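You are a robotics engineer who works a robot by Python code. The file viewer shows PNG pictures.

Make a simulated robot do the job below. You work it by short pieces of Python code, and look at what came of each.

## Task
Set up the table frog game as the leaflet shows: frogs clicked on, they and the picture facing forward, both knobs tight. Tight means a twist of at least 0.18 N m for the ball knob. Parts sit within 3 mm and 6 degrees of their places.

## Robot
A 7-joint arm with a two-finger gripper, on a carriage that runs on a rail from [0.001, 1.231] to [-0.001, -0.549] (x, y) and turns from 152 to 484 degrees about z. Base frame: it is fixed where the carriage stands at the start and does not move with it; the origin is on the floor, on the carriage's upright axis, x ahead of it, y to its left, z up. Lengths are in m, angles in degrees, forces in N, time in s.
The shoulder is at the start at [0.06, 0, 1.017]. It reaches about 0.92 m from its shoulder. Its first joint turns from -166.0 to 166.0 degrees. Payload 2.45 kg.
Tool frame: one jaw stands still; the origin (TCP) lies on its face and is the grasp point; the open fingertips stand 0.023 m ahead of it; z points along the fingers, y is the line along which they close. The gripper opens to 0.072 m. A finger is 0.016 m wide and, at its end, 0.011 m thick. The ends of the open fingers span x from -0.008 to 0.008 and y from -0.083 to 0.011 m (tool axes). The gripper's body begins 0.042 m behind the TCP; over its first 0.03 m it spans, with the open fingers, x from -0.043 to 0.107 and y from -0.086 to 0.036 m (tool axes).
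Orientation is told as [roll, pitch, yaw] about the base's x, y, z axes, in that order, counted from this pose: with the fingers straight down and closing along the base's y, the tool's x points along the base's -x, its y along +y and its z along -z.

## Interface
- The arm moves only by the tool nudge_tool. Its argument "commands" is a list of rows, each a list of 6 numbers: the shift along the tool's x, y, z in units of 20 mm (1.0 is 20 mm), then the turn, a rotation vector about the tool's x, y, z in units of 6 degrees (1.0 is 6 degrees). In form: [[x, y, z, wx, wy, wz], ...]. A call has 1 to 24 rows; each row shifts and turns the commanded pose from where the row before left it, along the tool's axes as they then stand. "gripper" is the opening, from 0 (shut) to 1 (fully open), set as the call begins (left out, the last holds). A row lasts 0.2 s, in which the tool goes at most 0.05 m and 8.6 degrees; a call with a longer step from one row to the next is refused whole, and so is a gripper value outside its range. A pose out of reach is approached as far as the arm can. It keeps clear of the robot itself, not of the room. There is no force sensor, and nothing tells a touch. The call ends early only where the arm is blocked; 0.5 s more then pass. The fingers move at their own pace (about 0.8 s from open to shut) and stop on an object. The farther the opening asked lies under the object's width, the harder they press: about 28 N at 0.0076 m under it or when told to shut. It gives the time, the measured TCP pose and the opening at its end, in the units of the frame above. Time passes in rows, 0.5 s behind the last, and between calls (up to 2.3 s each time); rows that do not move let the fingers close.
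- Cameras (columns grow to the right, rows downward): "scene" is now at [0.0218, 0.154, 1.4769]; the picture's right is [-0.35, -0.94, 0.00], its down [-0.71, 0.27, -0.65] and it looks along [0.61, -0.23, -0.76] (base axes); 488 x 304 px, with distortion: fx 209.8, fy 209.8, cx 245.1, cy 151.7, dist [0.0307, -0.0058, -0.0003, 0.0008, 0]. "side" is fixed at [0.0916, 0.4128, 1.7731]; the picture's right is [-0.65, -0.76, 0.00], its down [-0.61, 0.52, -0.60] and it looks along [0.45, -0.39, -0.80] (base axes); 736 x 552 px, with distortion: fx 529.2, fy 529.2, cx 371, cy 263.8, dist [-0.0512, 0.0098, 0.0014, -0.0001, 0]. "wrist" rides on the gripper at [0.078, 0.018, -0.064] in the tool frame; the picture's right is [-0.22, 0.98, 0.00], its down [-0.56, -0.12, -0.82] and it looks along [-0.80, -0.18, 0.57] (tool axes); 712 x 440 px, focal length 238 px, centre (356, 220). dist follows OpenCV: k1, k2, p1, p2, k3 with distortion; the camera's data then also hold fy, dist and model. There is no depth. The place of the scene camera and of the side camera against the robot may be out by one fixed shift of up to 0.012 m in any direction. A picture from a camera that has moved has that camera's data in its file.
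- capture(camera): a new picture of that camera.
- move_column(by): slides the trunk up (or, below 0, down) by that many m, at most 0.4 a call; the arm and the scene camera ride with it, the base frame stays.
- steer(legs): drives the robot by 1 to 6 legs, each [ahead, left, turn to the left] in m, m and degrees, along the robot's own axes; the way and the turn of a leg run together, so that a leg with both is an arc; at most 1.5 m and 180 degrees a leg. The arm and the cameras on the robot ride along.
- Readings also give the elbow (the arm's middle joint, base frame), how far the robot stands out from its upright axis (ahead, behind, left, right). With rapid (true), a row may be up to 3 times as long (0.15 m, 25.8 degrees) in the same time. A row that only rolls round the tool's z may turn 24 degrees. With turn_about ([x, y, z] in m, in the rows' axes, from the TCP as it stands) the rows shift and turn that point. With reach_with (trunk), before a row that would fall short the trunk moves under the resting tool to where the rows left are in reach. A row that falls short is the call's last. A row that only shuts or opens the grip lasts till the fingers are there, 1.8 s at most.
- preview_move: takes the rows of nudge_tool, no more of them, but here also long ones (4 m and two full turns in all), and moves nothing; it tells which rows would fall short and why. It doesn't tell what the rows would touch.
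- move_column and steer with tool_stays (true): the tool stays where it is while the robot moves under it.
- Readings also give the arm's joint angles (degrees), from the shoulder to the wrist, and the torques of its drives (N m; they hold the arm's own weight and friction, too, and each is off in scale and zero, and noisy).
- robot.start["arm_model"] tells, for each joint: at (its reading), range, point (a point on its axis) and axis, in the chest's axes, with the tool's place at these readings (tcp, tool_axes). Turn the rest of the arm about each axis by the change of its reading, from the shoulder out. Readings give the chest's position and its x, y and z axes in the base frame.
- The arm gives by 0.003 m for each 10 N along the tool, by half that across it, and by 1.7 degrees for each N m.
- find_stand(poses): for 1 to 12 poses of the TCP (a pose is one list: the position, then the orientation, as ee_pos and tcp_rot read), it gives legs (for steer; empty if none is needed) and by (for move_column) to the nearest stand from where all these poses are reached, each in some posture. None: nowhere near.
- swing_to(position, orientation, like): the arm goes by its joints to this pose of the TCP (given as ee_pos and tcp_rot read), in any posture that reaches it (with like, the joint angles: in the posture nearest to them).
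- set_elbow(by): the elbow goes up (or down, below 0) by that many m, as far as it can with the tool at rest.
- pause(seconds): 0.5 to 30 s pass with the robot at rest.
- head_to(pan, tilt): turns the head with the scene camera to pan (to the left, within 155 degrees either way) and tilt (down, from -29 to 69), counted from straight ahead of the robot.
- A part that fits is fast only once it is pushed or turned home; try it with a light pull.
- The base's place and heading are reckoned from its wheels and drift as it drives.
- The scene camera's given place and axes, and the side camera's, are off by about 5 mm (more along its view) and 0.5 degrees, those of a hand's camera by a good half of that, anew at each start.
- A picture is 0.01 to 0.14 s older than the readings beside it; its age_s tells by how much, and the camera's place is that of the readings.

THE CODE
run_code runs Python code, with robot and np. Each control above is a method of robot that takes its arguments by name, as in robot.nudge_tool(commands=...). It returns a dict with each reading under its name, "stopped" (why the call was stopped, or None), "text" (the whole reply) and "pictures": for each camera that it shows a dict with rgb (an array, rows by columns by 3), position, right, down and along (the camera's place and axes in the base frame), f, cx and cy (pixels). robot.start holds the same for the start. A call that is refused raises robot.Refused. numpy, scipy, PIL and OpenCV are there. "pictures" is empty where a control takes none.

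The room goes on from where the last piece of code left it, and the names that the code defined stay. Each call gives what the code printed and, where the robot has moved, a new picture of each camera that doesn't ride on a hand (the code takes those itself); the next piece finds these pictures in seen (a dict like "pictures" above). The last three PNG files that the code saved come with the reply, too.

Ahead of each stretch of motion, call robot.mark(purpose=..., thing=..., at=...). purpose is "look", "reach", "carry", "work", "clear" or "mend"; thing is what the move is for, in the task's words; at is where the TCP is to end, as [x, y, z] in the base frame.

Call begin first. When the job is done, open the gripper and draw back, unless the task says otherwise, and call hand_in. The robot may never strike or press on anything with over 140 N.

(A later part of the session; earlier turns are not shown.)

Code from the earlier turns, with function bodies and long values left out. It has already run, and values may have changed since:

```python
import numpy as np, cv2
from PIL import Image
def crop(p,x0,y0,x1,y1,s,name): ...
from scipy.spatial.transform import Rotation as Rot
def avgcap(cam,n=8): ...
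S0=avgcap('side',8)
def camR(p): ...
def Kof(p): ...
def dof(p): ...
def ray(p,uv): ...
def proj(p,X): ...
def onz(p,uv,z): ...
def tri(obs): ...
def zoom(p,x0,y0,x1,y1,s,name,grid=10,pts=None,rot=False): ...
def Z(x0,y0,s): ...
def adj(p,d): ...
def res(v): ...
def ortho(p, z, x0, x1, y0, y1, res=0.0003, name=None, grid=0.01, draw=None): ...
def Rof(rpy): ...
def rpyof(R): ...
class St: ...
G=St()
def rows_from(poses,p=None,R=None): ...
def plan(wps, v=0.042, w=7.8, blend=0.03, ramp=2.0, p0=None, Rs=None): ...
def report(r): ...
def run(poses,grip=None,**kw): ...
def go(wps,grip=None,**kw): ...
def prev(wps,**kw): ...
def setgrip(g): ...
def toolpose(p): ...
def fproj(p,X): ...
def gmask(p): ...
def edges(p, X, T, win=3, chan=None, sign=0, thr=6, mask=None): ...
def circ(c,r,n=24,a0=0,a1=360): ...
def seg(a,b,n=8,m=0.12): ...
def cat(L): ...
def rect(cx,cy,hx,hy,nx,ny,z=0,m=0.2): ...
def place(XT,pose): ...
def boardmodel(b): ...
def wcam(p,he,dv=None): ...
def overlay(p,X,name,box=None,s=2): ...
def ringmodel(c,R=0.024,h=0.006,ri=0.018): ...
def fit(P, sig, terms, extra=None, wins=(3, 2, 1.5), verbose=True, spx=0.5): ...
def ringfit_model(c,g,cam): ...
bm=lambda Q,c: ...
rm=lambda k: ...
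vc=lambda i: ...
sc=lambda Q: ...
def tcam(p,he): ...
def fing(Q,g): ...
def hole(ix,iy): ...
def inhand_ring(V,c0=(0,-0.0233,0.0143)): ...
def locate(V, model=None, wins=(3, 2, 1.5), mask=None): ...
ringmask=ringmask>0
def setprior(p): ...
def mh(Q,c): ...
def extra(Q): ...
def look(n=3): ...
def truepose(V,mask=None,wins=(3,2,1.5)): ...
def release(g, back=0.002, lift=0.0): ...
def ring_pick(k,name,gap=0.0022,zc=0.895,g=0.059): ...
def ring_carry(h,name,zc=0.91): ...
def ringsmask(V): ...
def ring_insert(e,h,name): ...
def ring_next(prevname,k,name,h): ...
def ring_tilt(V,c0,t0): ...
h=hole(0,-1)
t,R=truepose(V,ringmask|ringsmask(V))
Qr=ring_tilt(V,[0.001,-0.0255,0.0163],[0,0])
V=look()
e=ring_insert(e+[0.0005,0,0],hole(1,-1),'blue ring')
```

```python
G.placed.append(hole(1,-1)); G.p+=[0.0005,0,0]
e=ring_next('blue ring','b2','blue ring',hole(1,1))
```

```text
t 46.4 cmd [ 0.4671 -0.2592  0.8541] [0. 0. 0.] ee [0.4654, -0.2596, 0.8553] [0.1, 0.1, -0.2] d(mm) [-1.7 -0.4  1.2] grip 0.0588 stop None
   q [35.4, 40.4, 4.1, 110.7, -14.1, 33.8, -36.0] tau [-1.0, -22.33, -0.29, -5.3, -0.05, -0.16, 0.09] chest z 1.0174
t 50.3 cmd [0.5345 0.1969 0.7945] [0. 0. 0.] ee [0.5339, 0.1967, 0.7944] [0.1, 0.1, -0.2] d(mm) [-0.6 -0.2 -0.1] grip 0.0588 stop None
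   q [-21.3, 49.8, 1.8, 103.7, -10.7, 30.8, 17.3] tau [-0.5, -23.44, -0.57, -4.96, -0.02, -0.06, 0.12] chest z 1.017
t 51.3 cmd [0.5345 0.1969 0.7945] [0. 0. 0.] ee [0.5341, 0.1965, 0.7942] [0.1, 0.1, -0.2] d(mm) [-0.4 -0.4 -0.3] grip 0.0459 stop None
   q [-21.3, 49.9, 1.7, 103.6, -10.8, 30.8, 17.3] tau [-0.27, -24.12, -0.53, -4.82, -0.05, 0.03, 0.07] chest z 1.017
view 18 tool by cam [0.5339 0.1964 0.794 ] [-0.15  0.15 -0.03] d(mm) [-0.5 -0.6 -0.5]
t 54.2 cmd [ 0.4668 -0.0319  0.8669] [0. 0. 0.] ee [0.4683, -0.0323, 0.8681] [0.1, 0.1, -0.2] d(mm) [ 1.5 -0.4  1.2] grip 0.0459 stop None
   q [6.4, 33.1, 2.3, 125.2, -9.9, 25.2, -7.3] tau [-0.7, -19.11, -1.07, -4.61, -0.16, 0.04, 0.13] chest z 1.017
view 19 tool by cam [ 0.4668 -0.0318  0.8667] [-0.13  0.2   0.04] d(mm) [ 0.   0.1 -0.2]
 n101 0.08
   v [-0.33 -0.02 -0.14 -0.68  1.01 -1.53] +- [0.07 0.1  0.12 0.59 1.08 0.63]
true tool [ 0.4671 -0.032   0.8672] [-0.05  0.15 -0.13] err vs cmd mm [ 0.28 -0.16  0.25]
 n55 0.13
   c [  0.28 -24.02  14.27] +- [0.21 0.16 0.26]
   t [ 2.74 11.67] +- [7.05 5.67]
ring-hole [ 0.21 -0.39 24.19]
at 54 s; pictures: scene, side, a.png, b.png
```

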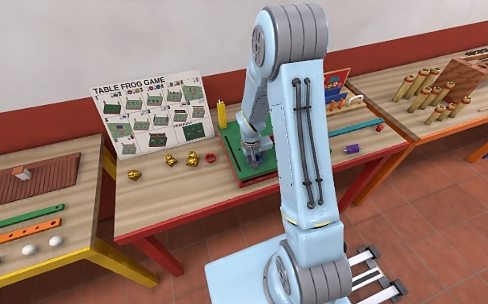

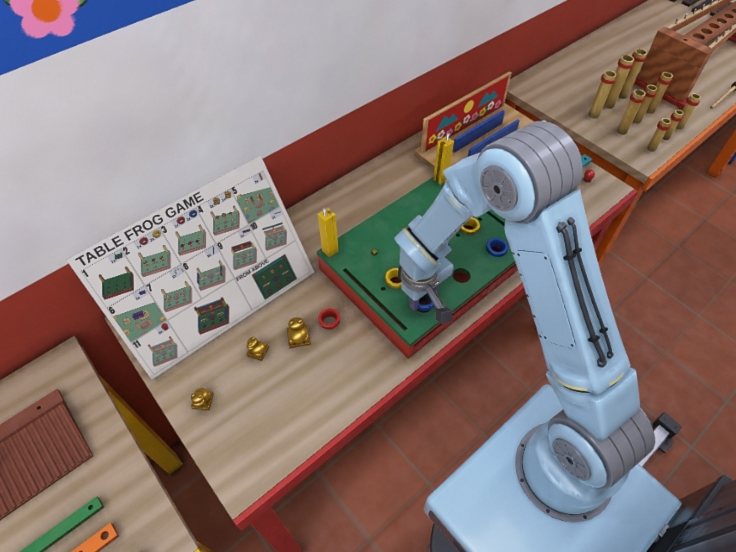

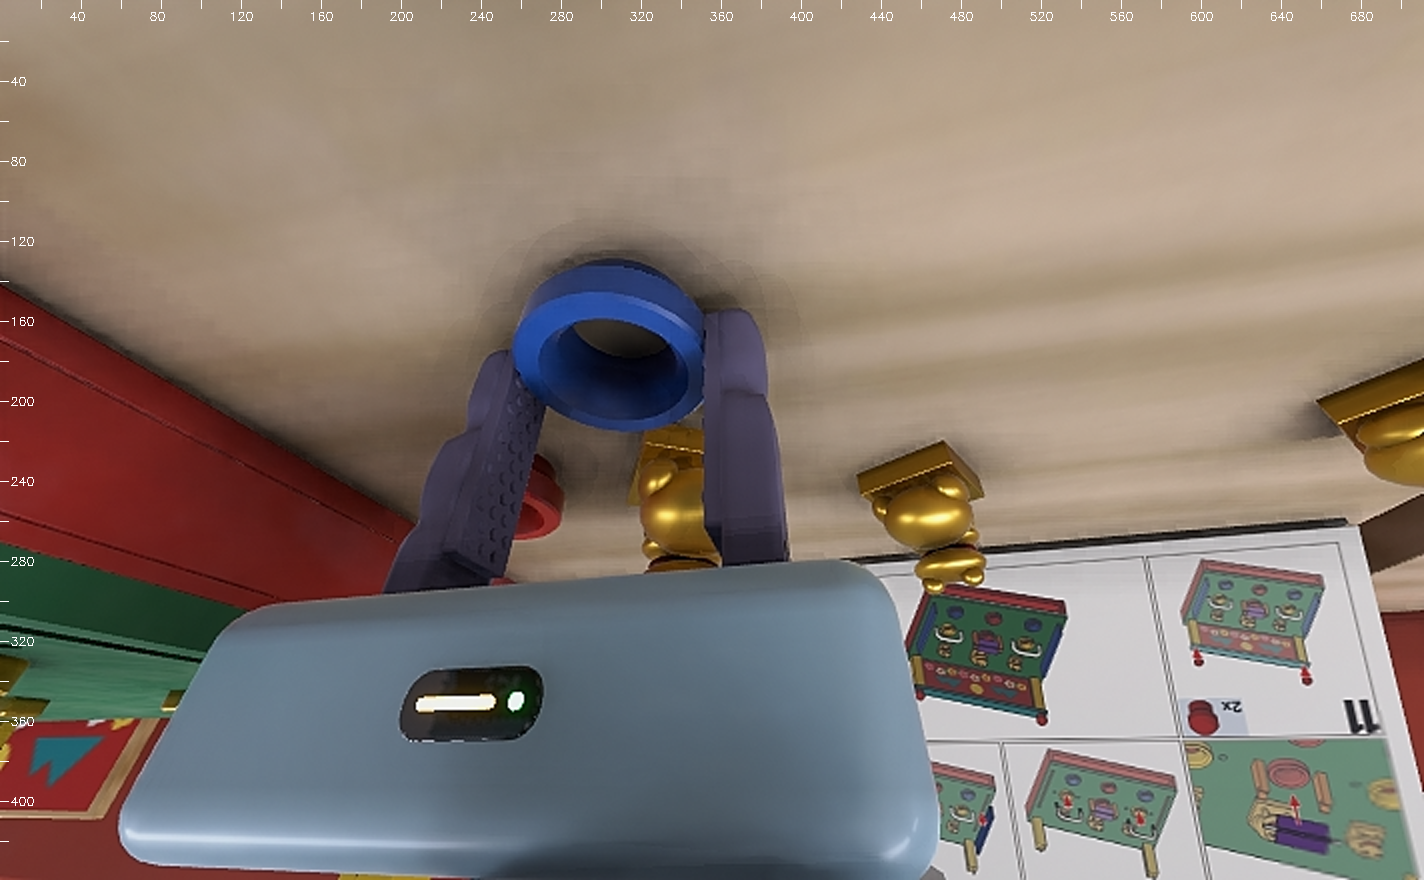

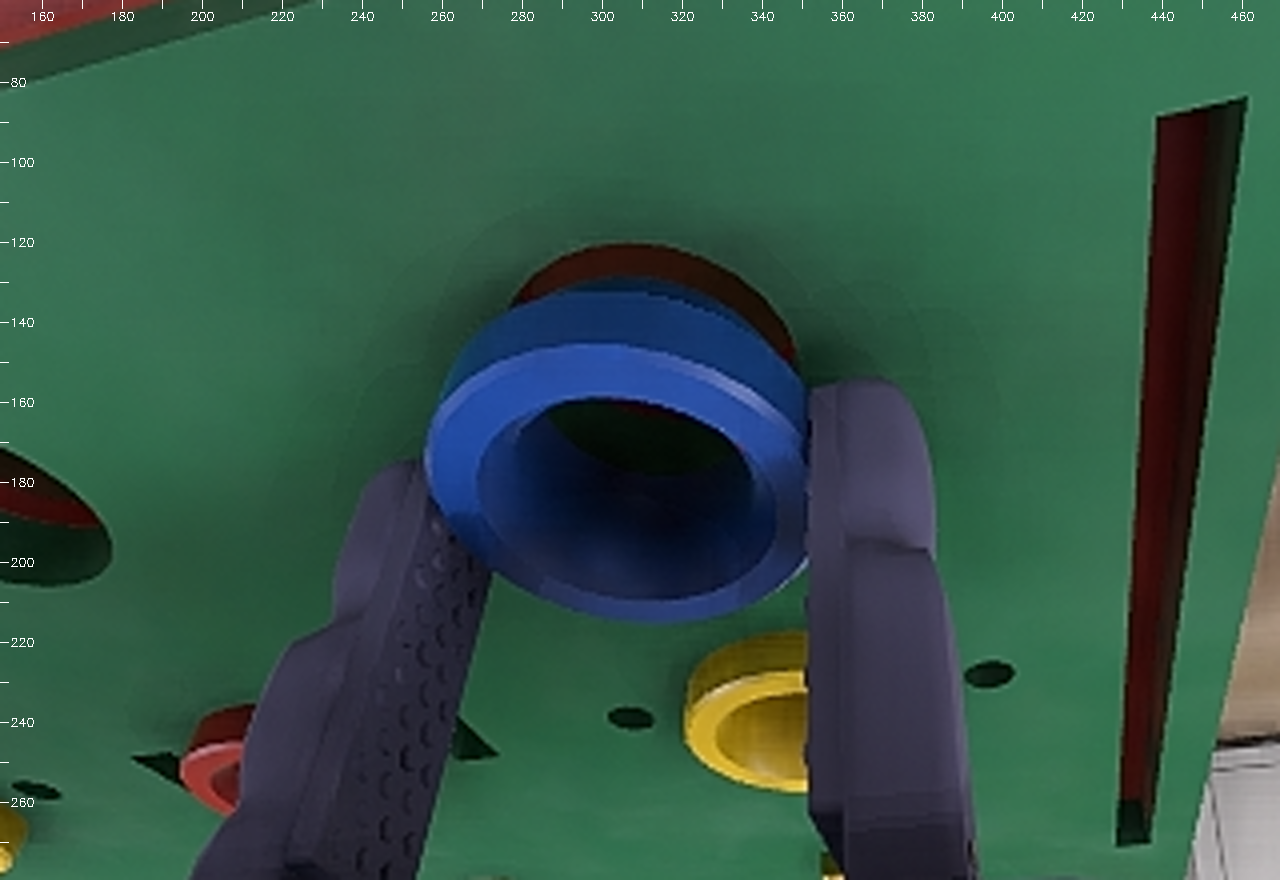

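```python
e=ring_insert(e+[0.0003,0,0],hole(1,1),'blue ring')
ZT=0.7595
ims=[]
for i in (1,2,4,10,18):
    ims.append(ortho(wcam(G.views[i],G.he),ZT,0.54,0.68,0.10,0.45,0.00025,'t.png')); ims[-1]=np.array(Image.open('t.png'))
S2=adj(S0,G.Q['ds']); ortho(S2,ZT+0.008,0.54,0.68,0.10,0.45,0.00025,'t.png'); ims.append(np.array(Image.open('t.png')))
Image.fromarray(np.vstack(ims[:3])).save('a.png'); Image.fromarray(np.vstack(ims[3:])).save('c.png')
import os; os.remove('t.png')
```

```text
t 55.4 cmd [ 0.4663 -0.0315  0.8521] [0. 0. 0.] ee [0.4659, -0.0321, 0.8551] [0.0, 0.0, -0.2] d(mm) [-0.4 -0.6  3. ] grip 0.0459 stop None
   q [6.0, 34.9, 2.0, 125.5, -9.5, 22.7, -6.4] tau [-0.95, -17.36, -1.02, -3.49, -0.1, -0.18, 0.13] chest z 1.0171
view 20 tool by cam [ 0.4663 -0.032   0.8542] [-0.2   0.03  0.  ] d(mm) [-0.  -0.6  2.1]
 n93 0.10
   v [ 0.39  0.31 -0.87 -0.69  1.87 -1.05] +- [0.06 0.1  0.11 0.65 1.14 0.62]
true tool [ 0.4665 -0.0316  0.8533] [-0.1   0.12 -0.12] err vs cmd mm [ 0.25 -0.16  1.17]
 n55 0.11
   c [  0.19 -24.05  14.35] +- [0.2  0.14 0.25]
   t [-2.01  8.55] +- [7.06 5.79]
ring-hole [-0.24 -0.05 10.27]
at 55 s; pictures: scene, side, b.png, a.png, c.png
```

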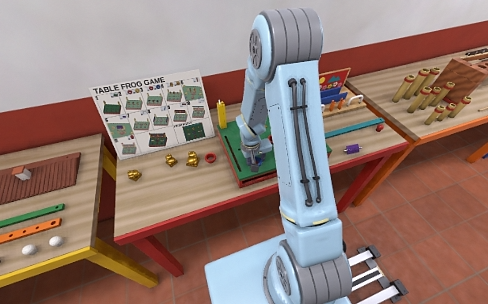

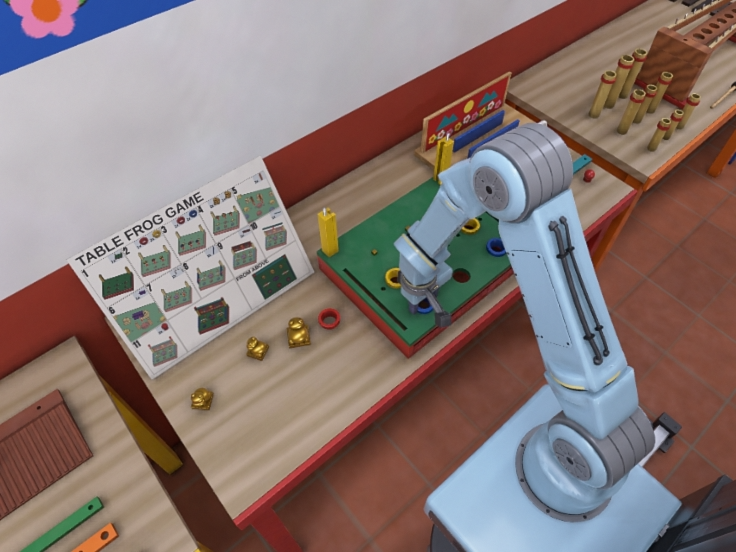

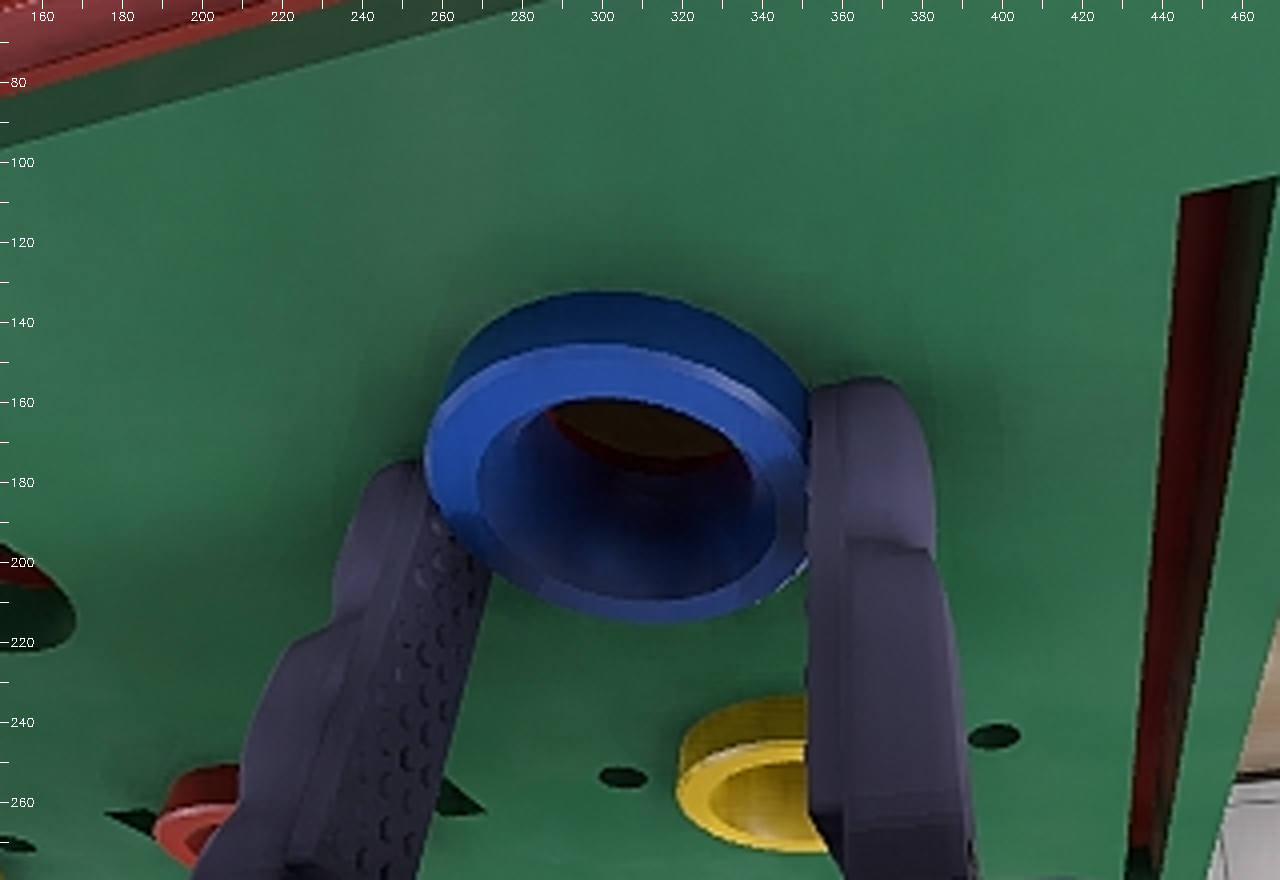

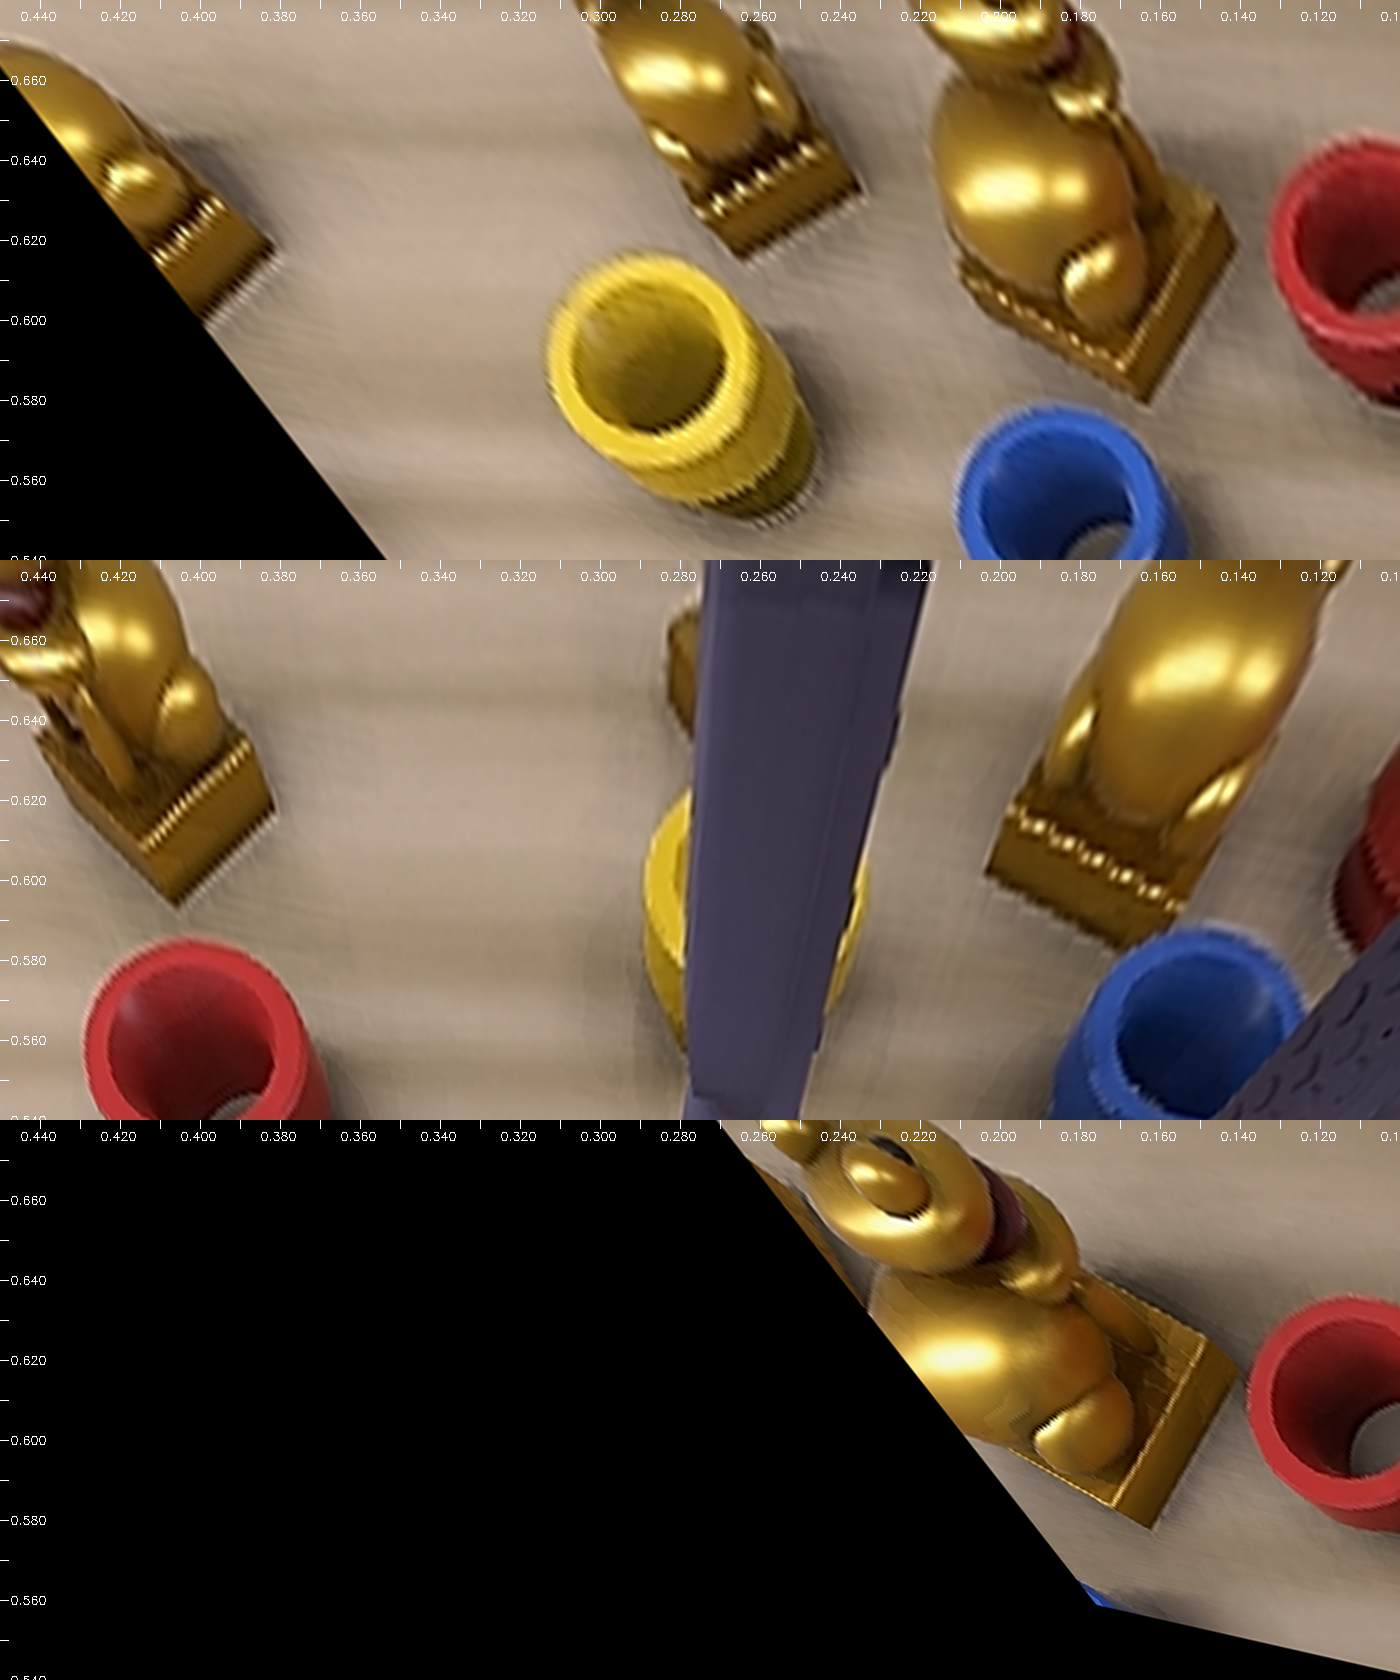

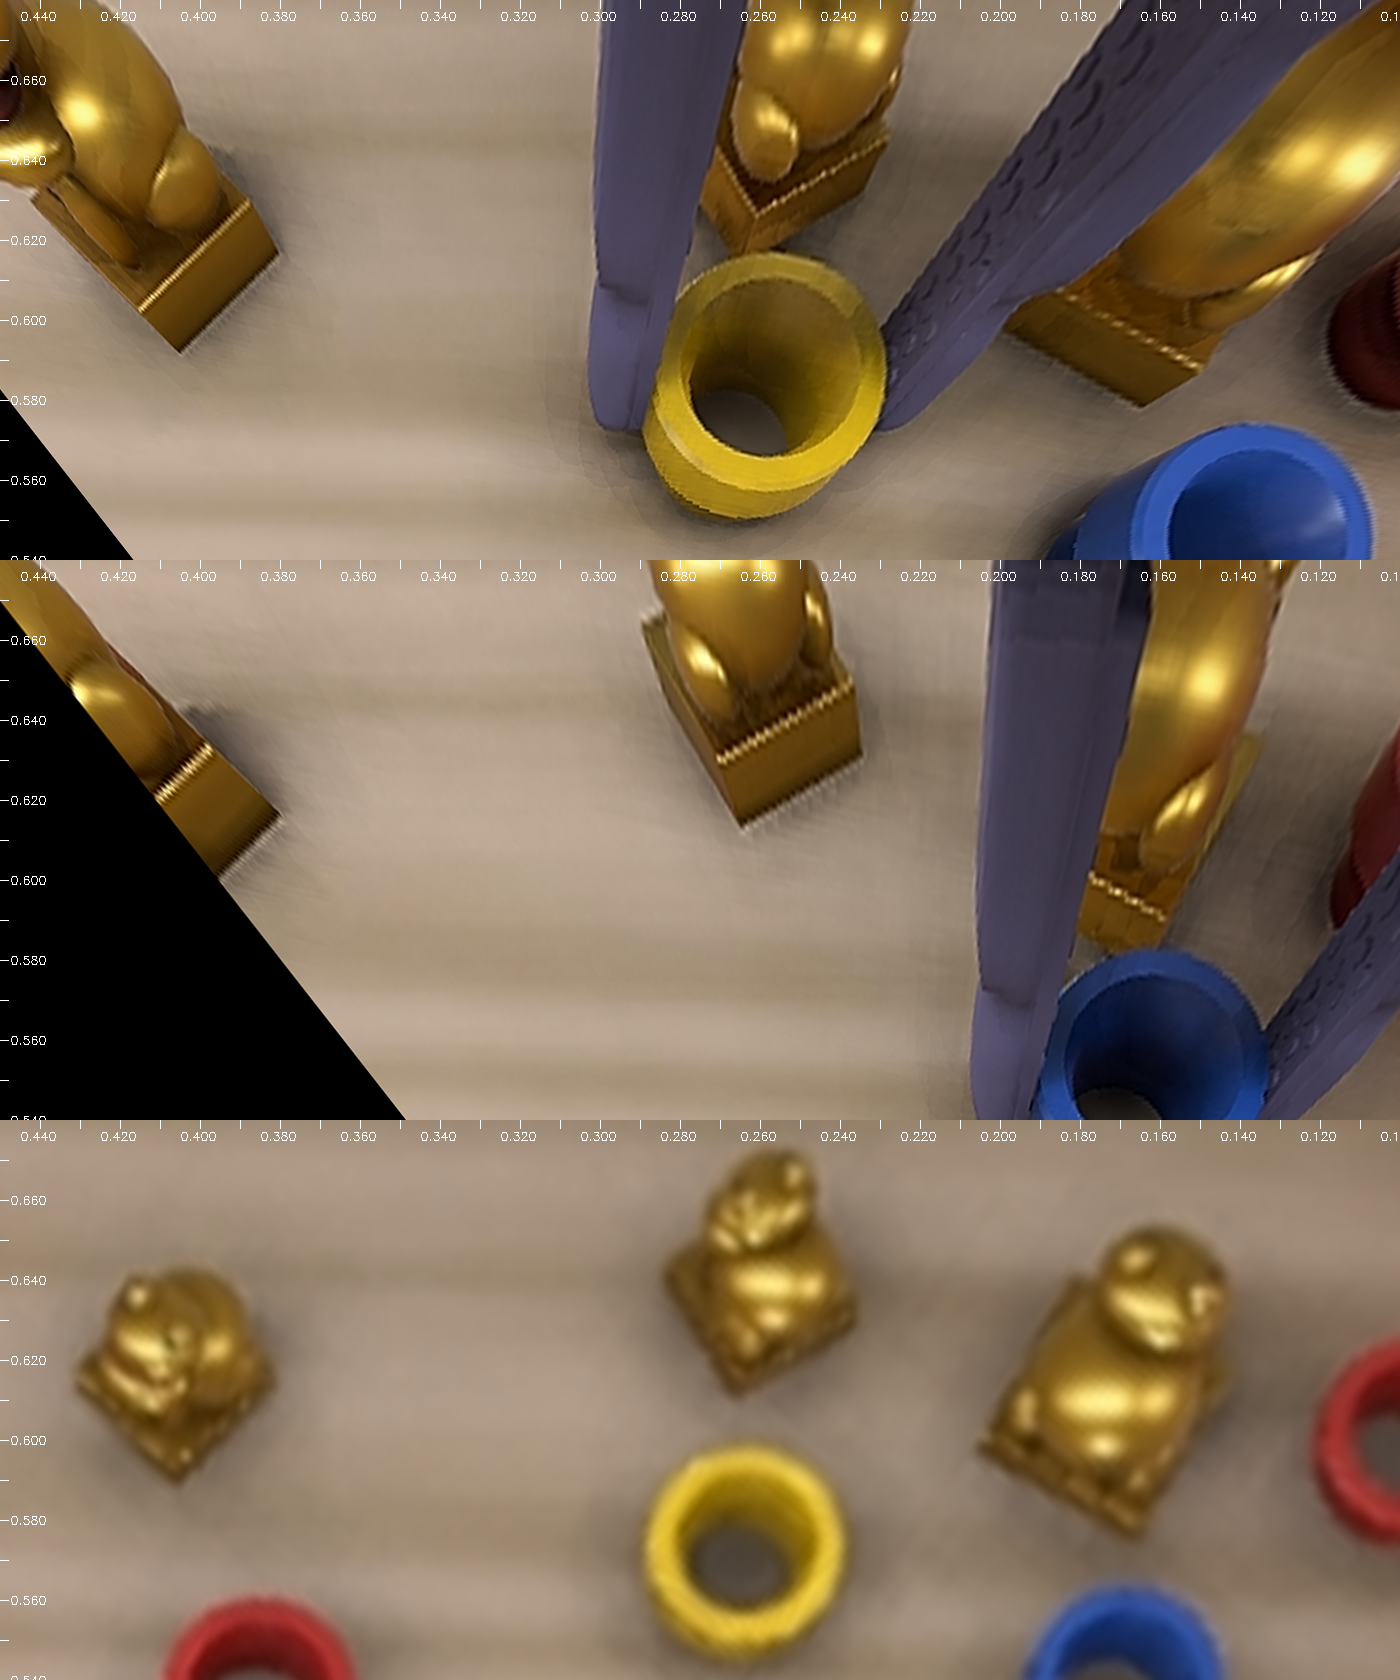

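```python
G.placed.append(hole(1,1))
e=ring_next('blue ring','r1','red ring',hole(1,0))
```

```text
t 56.2 cmd [ 0.4663 -0.0295  0.8541] [0. 0. 0.] ee [0.4657, -0.0302, 0.8547] [-0.2, 0.0, -0.1] d(mm) [-0.6 -0.7  0.6] grip 0.0591 stop None
   q [5.5, 34.7, 1.9, 125.6, -9.5, 22.9, -6.1] tau [-0.36, -19.1, -0.47, -4.03, -0.04, 0.01, 0.06] chest z 1.017
t 58.6 cmd [0.5959 0.1246 0.7945] [0. 0. 0.] ee [0.5961, 0.1232, 0.7937] [-0.1, 0.0, -0.2] d(mm) [ 0.2 -1.4 -0.8] grip 0.0591 stop None
   q [-12.5, 53.0, 1.0, 95.1, -11.3, 37.1, 5.2] tau [-0.49, -24.68, -0.91, -5.61, -0.18, 0.11, 0.06] chest z 1.017
t 59.6 cmd [0.5959 0.1246 0.7945] [0. 0. 0.] ee [0.5962, 0.123, 0.7935] [-0.1, 0.0, -0.2] d(mm) [ 0.3 -1.6 -1. ] grip 0.0468 stop None
   q [-12.5, 53.0, 1.0, 95.1, -11.3, 37.1, 5.2] tau [-0.91, -25.31, -0.83, -5.51, -0.03, 0.03, 0.09] chest z 1.017
view 21 tool by cam [0.5958 0.1248 0.7953] [-0.25  0.07 -0.06] d(mm) [-0.1  0.2  0.8]
t 62.6 cmd [ 0.4666 -0.147   0.8669] [0. 0. 0.] ee [0.467, -0.1473, 0.8661] [-0.1, 0.0, -0.1] d(mm) [ 0.4 -0.3 -0.8] grip 0.0468 stop None
   q [21.0, 35.0, 1.8, 120.6, -10.0, 28.3, -24.0] tau [-0.82, -20.19, -1.04, -4.87, -0.14, -0.05, 0.14] chest z 1.017
view 22 tool by cam [ 0.467  -0.1447  0.8668] [-0.18  0.03  0.01] d(mm) [ 0.4  2.3 -0.1]
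 n79 0.08
   v [ 0.34  0.37 -0.19 -1.78  1.52 -1.8 ] +- [0.07 0.17 0.11 0.59 1.27 0.73]
true tool [ 0.4672 -0.1458  0.8664] [-0.19  0.1  -0.13] err vs cmd mm [ 0.65  1.16 -0.55]
 n55 0.15
   c [  0.5  -24.28  13.96] +- [0.21 0.15 0.26]
   t [ 1.51 11.44] +- [6.94 5.74]
ring-hole [ 0.37  0.63 23.77]
at 63 s; pictures: scene, side, a.png, b.png
```

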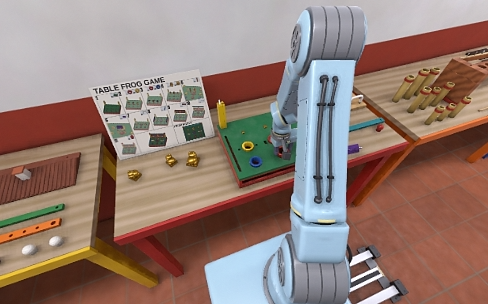

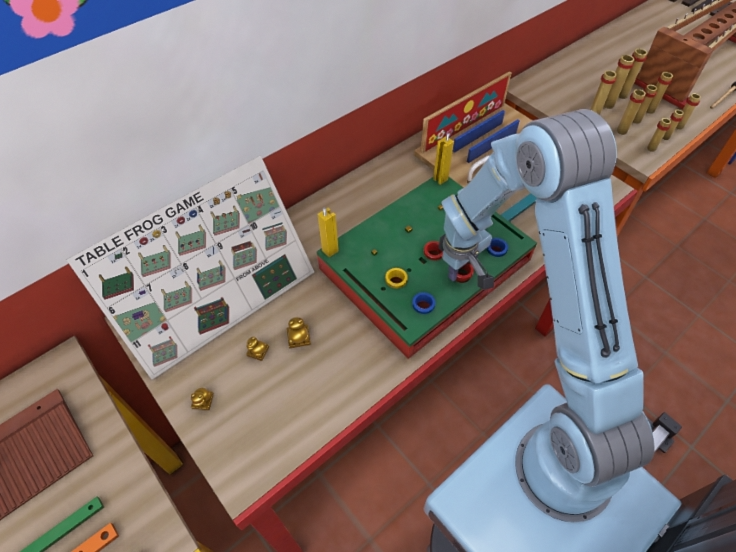

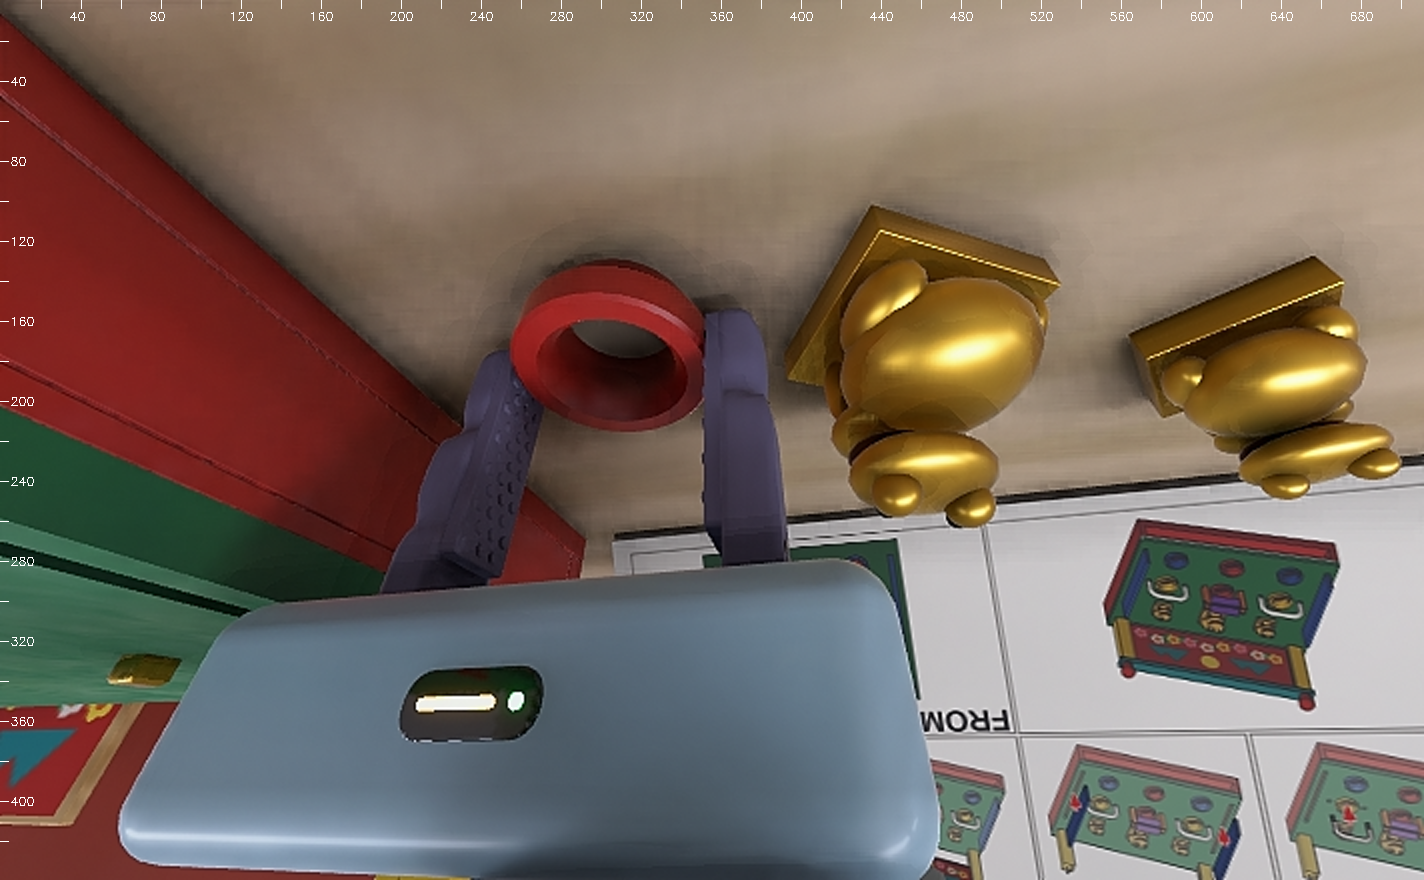

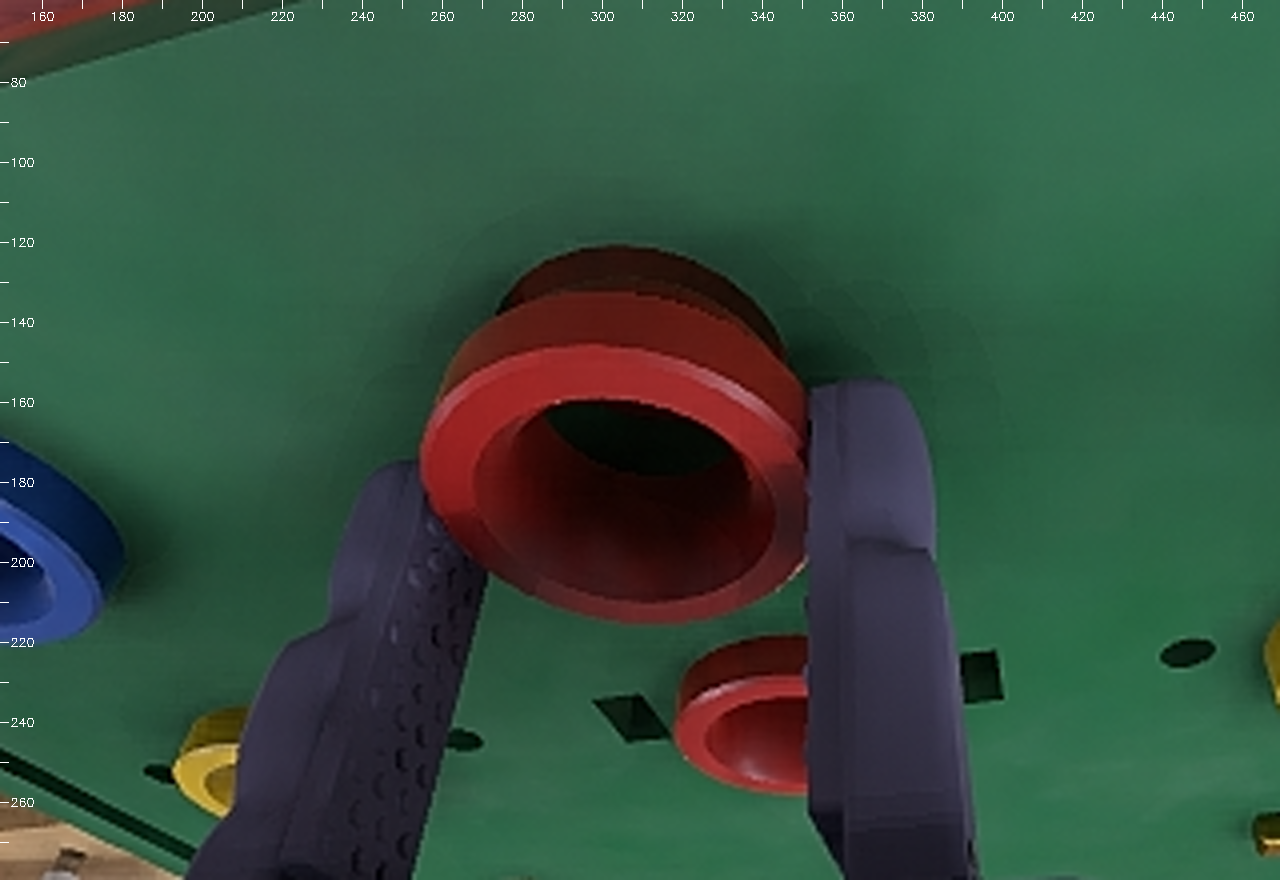

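```python
e=ring_insert(e+[0.0003,0,0],hole(1,0),'red ring')
def boxpts(c,yaw,hx,hy,zs,n=14):
    L=[]
    for z in zs: L+=rect(0,0,hx,hy,n,n,z,m=0)
    return place(cat(L),np.r_[c,np.radians(yaw)])[0]
FR={'big':[0.6093,0.1718,-28.8,0.023],'A':[0.6370,0.2586,32,0.0175],'B':[0.6166,0.4051,135,0.0175]}
def sheet(items,name,cols=2,W=700):
    ims=[]
    for cam,X in items:
        overlay(cam,X,'t.png','auto'); im=np.array(Image.open('t.png')); s=W/max(im.shape[:2]); im=cv2.resize(im,None,fx=s,fy=s,interpolation=cv2.INTER_AREA if s<1 else cv2.INTER_LINEAR)
        o=np.zeros((W+1,W+1,3),np.uint8); o[:im.shape[0],:im.shape[1]]=im; ims.append(o)
    while len(ims)%cols: ims.append(np.zeros_like(ims[0]))
    Image.fromarray(np.vstack([np.hstack(ims[i:i+cols]) for i in range(0,len(ims),cols)])).save(name); os.remove('t.png')
def fb(k,zs): f=FR[k]; return boxpts([f[0],f[1],ZT],f[2],f[3],f[3],zs)
W=lambda i:wcam(G.views[i],G.he)
sheet([(W(10),fb('B',[0,0.007,0.03])),(W(2),fb('B',[0,0.007,0.03])),(W(21),fb('big',[0,0.007,0.04])),(W(4),fb('big',[0,0.007,0.04]))],'a.png')
ortho(W(4),G.bp[2],0.61,0.68,-0.2,-0.04,0.00012,'c.png')
```

```text
t 63.9 cmd [ 0.4659 -0.1476  0.8525] [0. 0. 0.] ee [0.4681, -0.1464, 0.8575] [-0.6, -0.2, 0.1] d(mm) [2.2 1.2 5. ] grip 0.0468 stop None
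   q [20.6, 36.2, 1.3, 120.8, -10.0, 26.2, -23.2] tau [0.35, -12.93, -2.08, -0.91, -0.07, 0.56, 0.27] chest z 1.0172
view 23 tool by cam [ 0.4678 -0.1462  0.8574] [-0.8  -0.24  0.23] d(mm) [1.9 1.4 4.8]
 n74 0.06
   v [-0.   -0.07  0.52 -4.47 -0.18  0.36] +- [0.06 0.17 0.11 0.56 1.3  0.85]
true tool [ 0.4676 -0.1466  0.857 ] [-0.68 -0.14  0.12] err vs cmd mm [1.64 0.99 4.45]
 n43 0.46
   c [ -2.47 -25.76  19.11] +- [0.38 0.23 0.46]
   t [-18.08  10.79] +- [10.6  9.5]
ring-hole [ 3.84 -1.82  9.48]
at 64 s; pictures: scene, side, b.png, a.png, c.png
```

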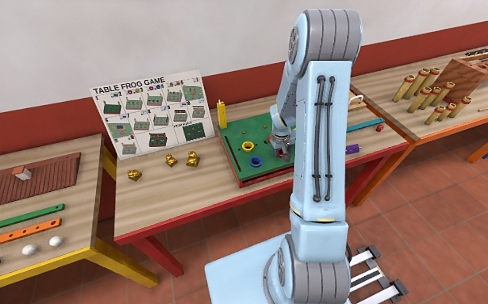

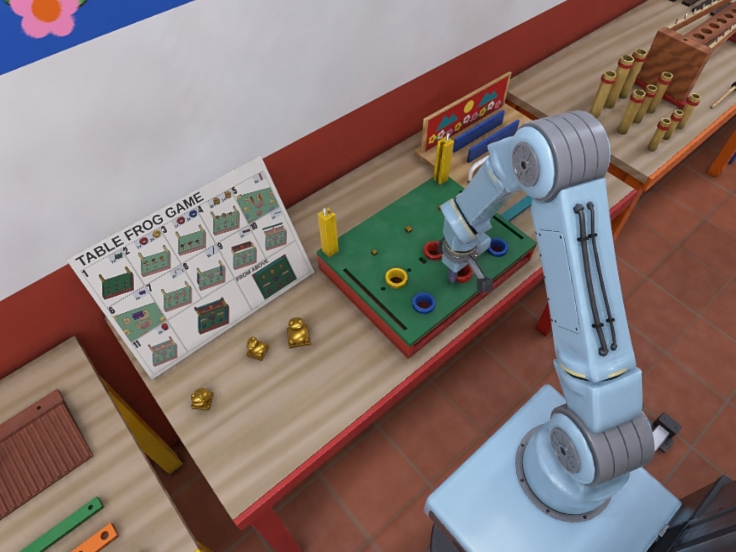

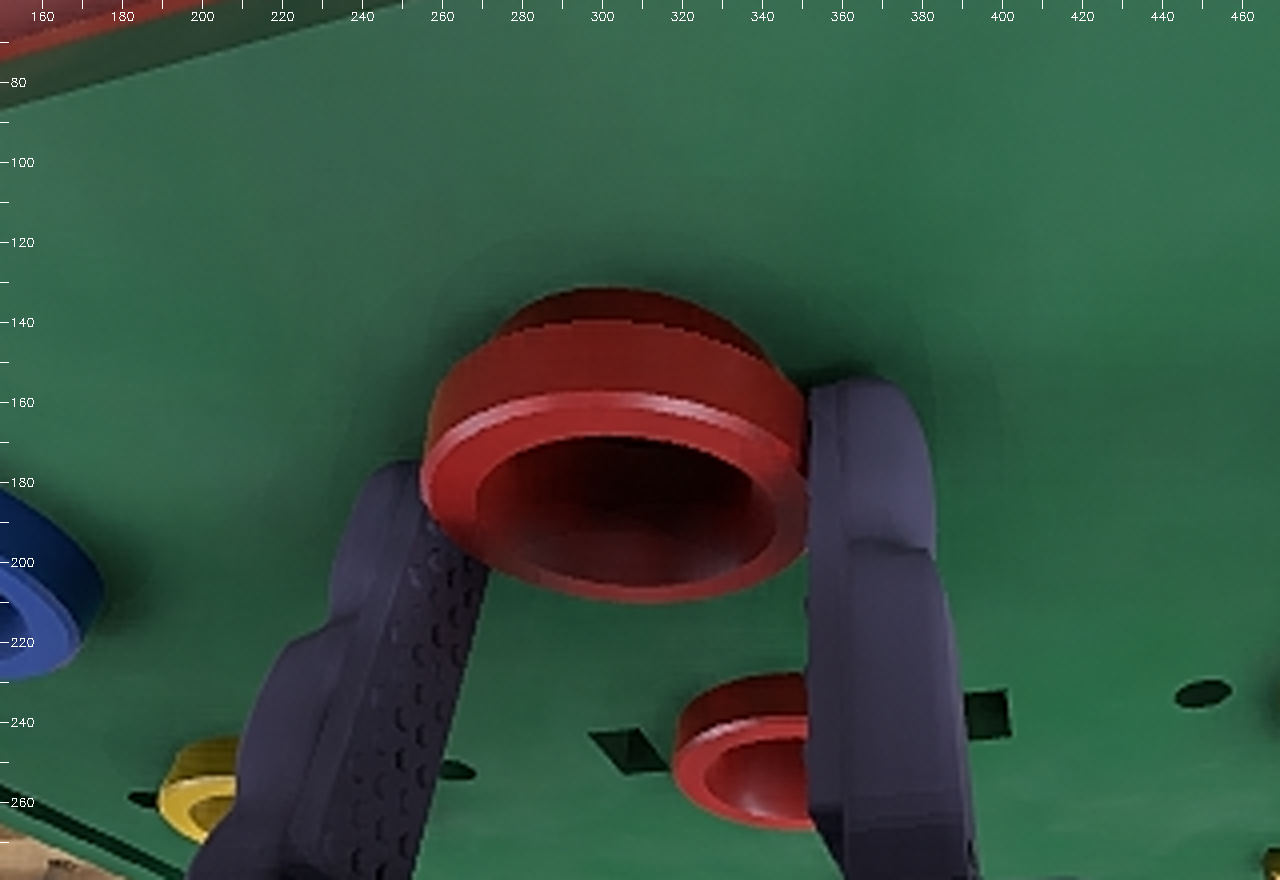

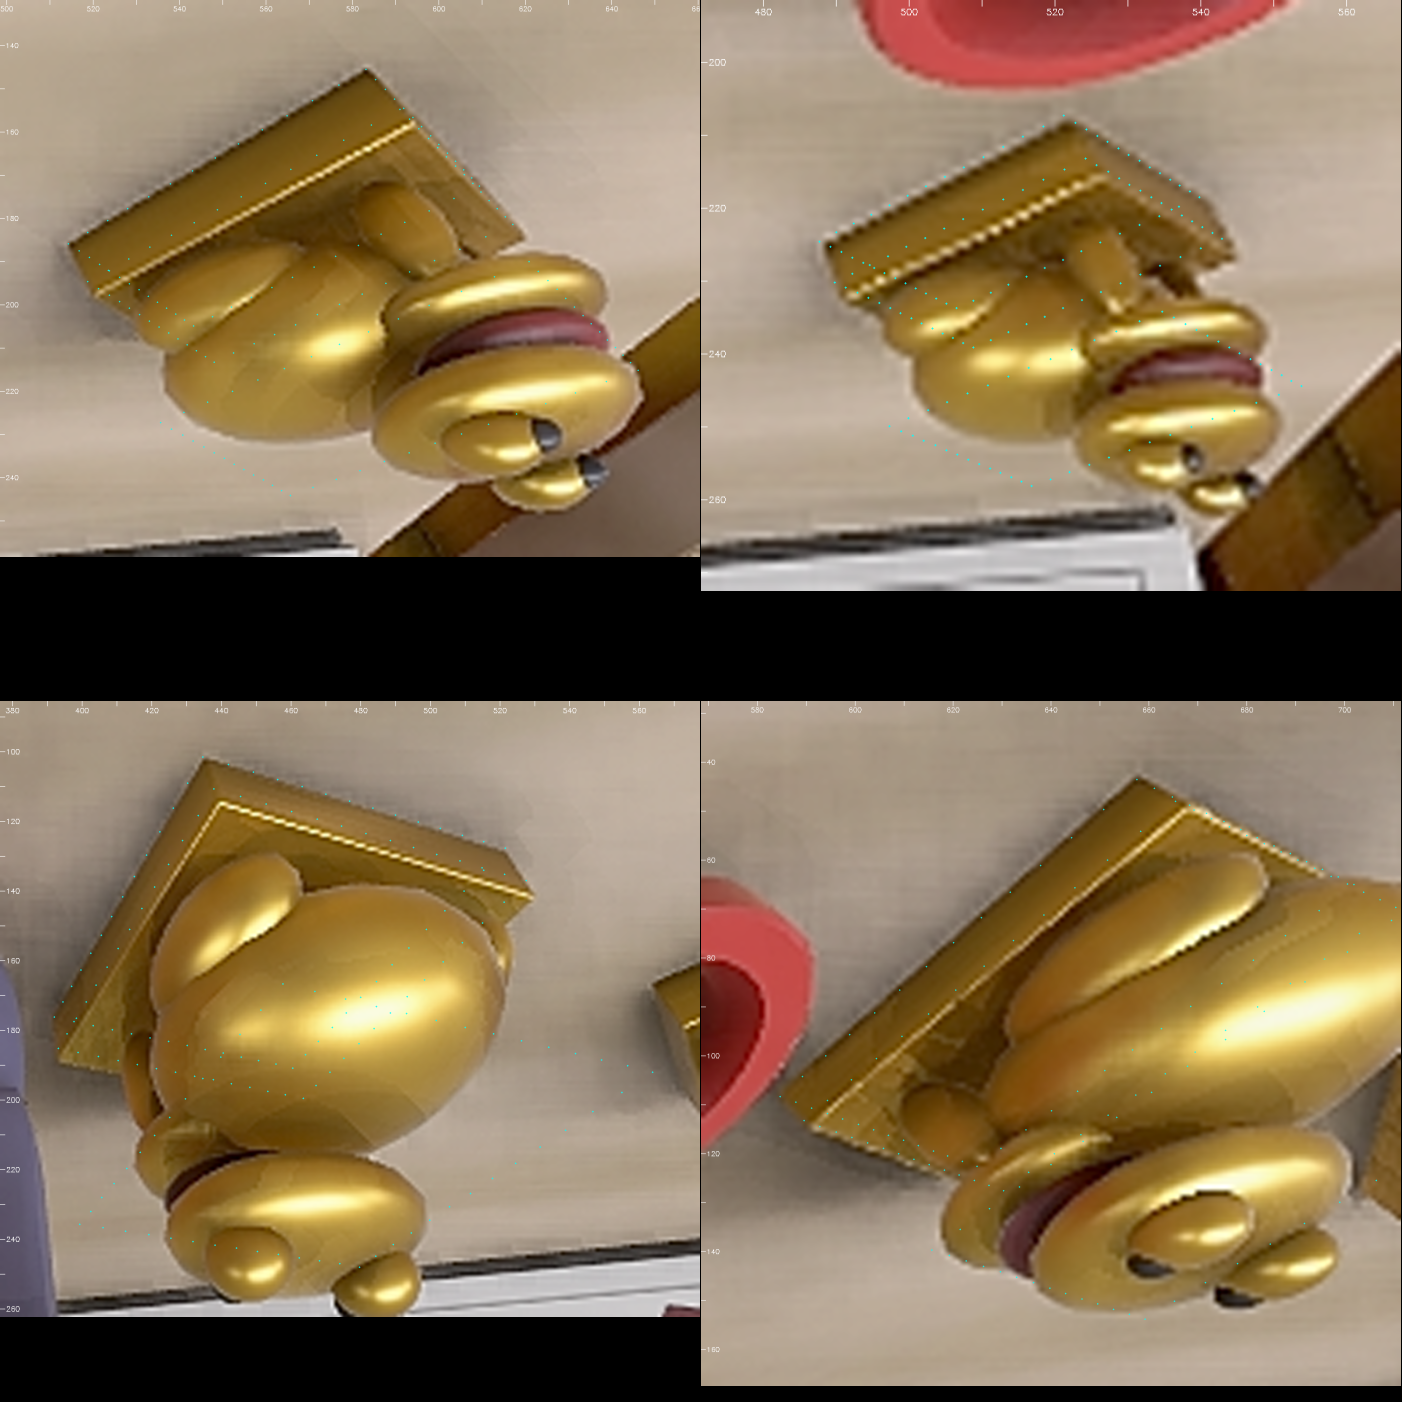

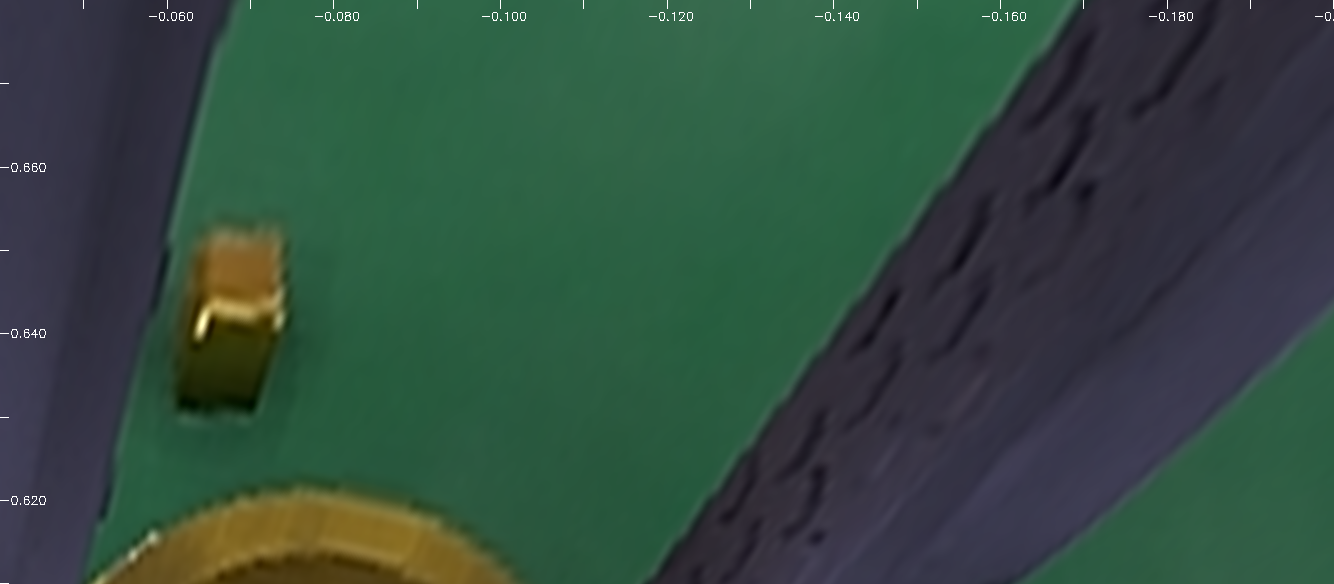

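```python
V=G.views[-1]
Qr=ring_tilt(V,[-0.001,-0.024,0.0143],[0,0.2])
t,R=truepose(V,ringmask|ringsmask(V)); Rr=R@Rot.from_rotvec([*Qr['t'],0]).as_matrix(); c=t+R@Qr['c']; h=hole(1,0)
for nm,v in dict(top=[0,0,0],sleeve_far=[-0.019,0,0.0205],sleeve_near=[0.019,0,0.0205],fl_near=[0.0235,0,0.0104],fl_far=[-0.0235,0,0.0104],bot=[0,0,0.0205]).items(): print(nm,((c+Rr@v-h)*1e3).round(1))
```

```text
n57 0.14
   c [ -1.15 -24.65  14.11] +- [0.26 0.18 0.31]
   t [-11.42 211.27] +- [5.47 4.81]
 n74 0.06
   v [-0.   -0.07  0.52 -4.47 -0.18  0.36] +- [0.06 0.17 0.11 0.56 1.3  0.85]
true tool [ 0.4676 -0.1466  0.857 ] [-0.68 -0.14  0.12] err vs cmd mm [1.64 0.99 4.45]
top [ 2.2 -0.7 14.8]
sleeve_far [16.5 -0.7 -9.2]
sleeve_near [-20.6  -0.7  -1.4]
fl_near [-22.9  -0.7   9.5]
fl_far [23.  -0.6 -0.3]
bot [-2.  -0.7 -5.3]
at 64 s; pictures: a.png
```

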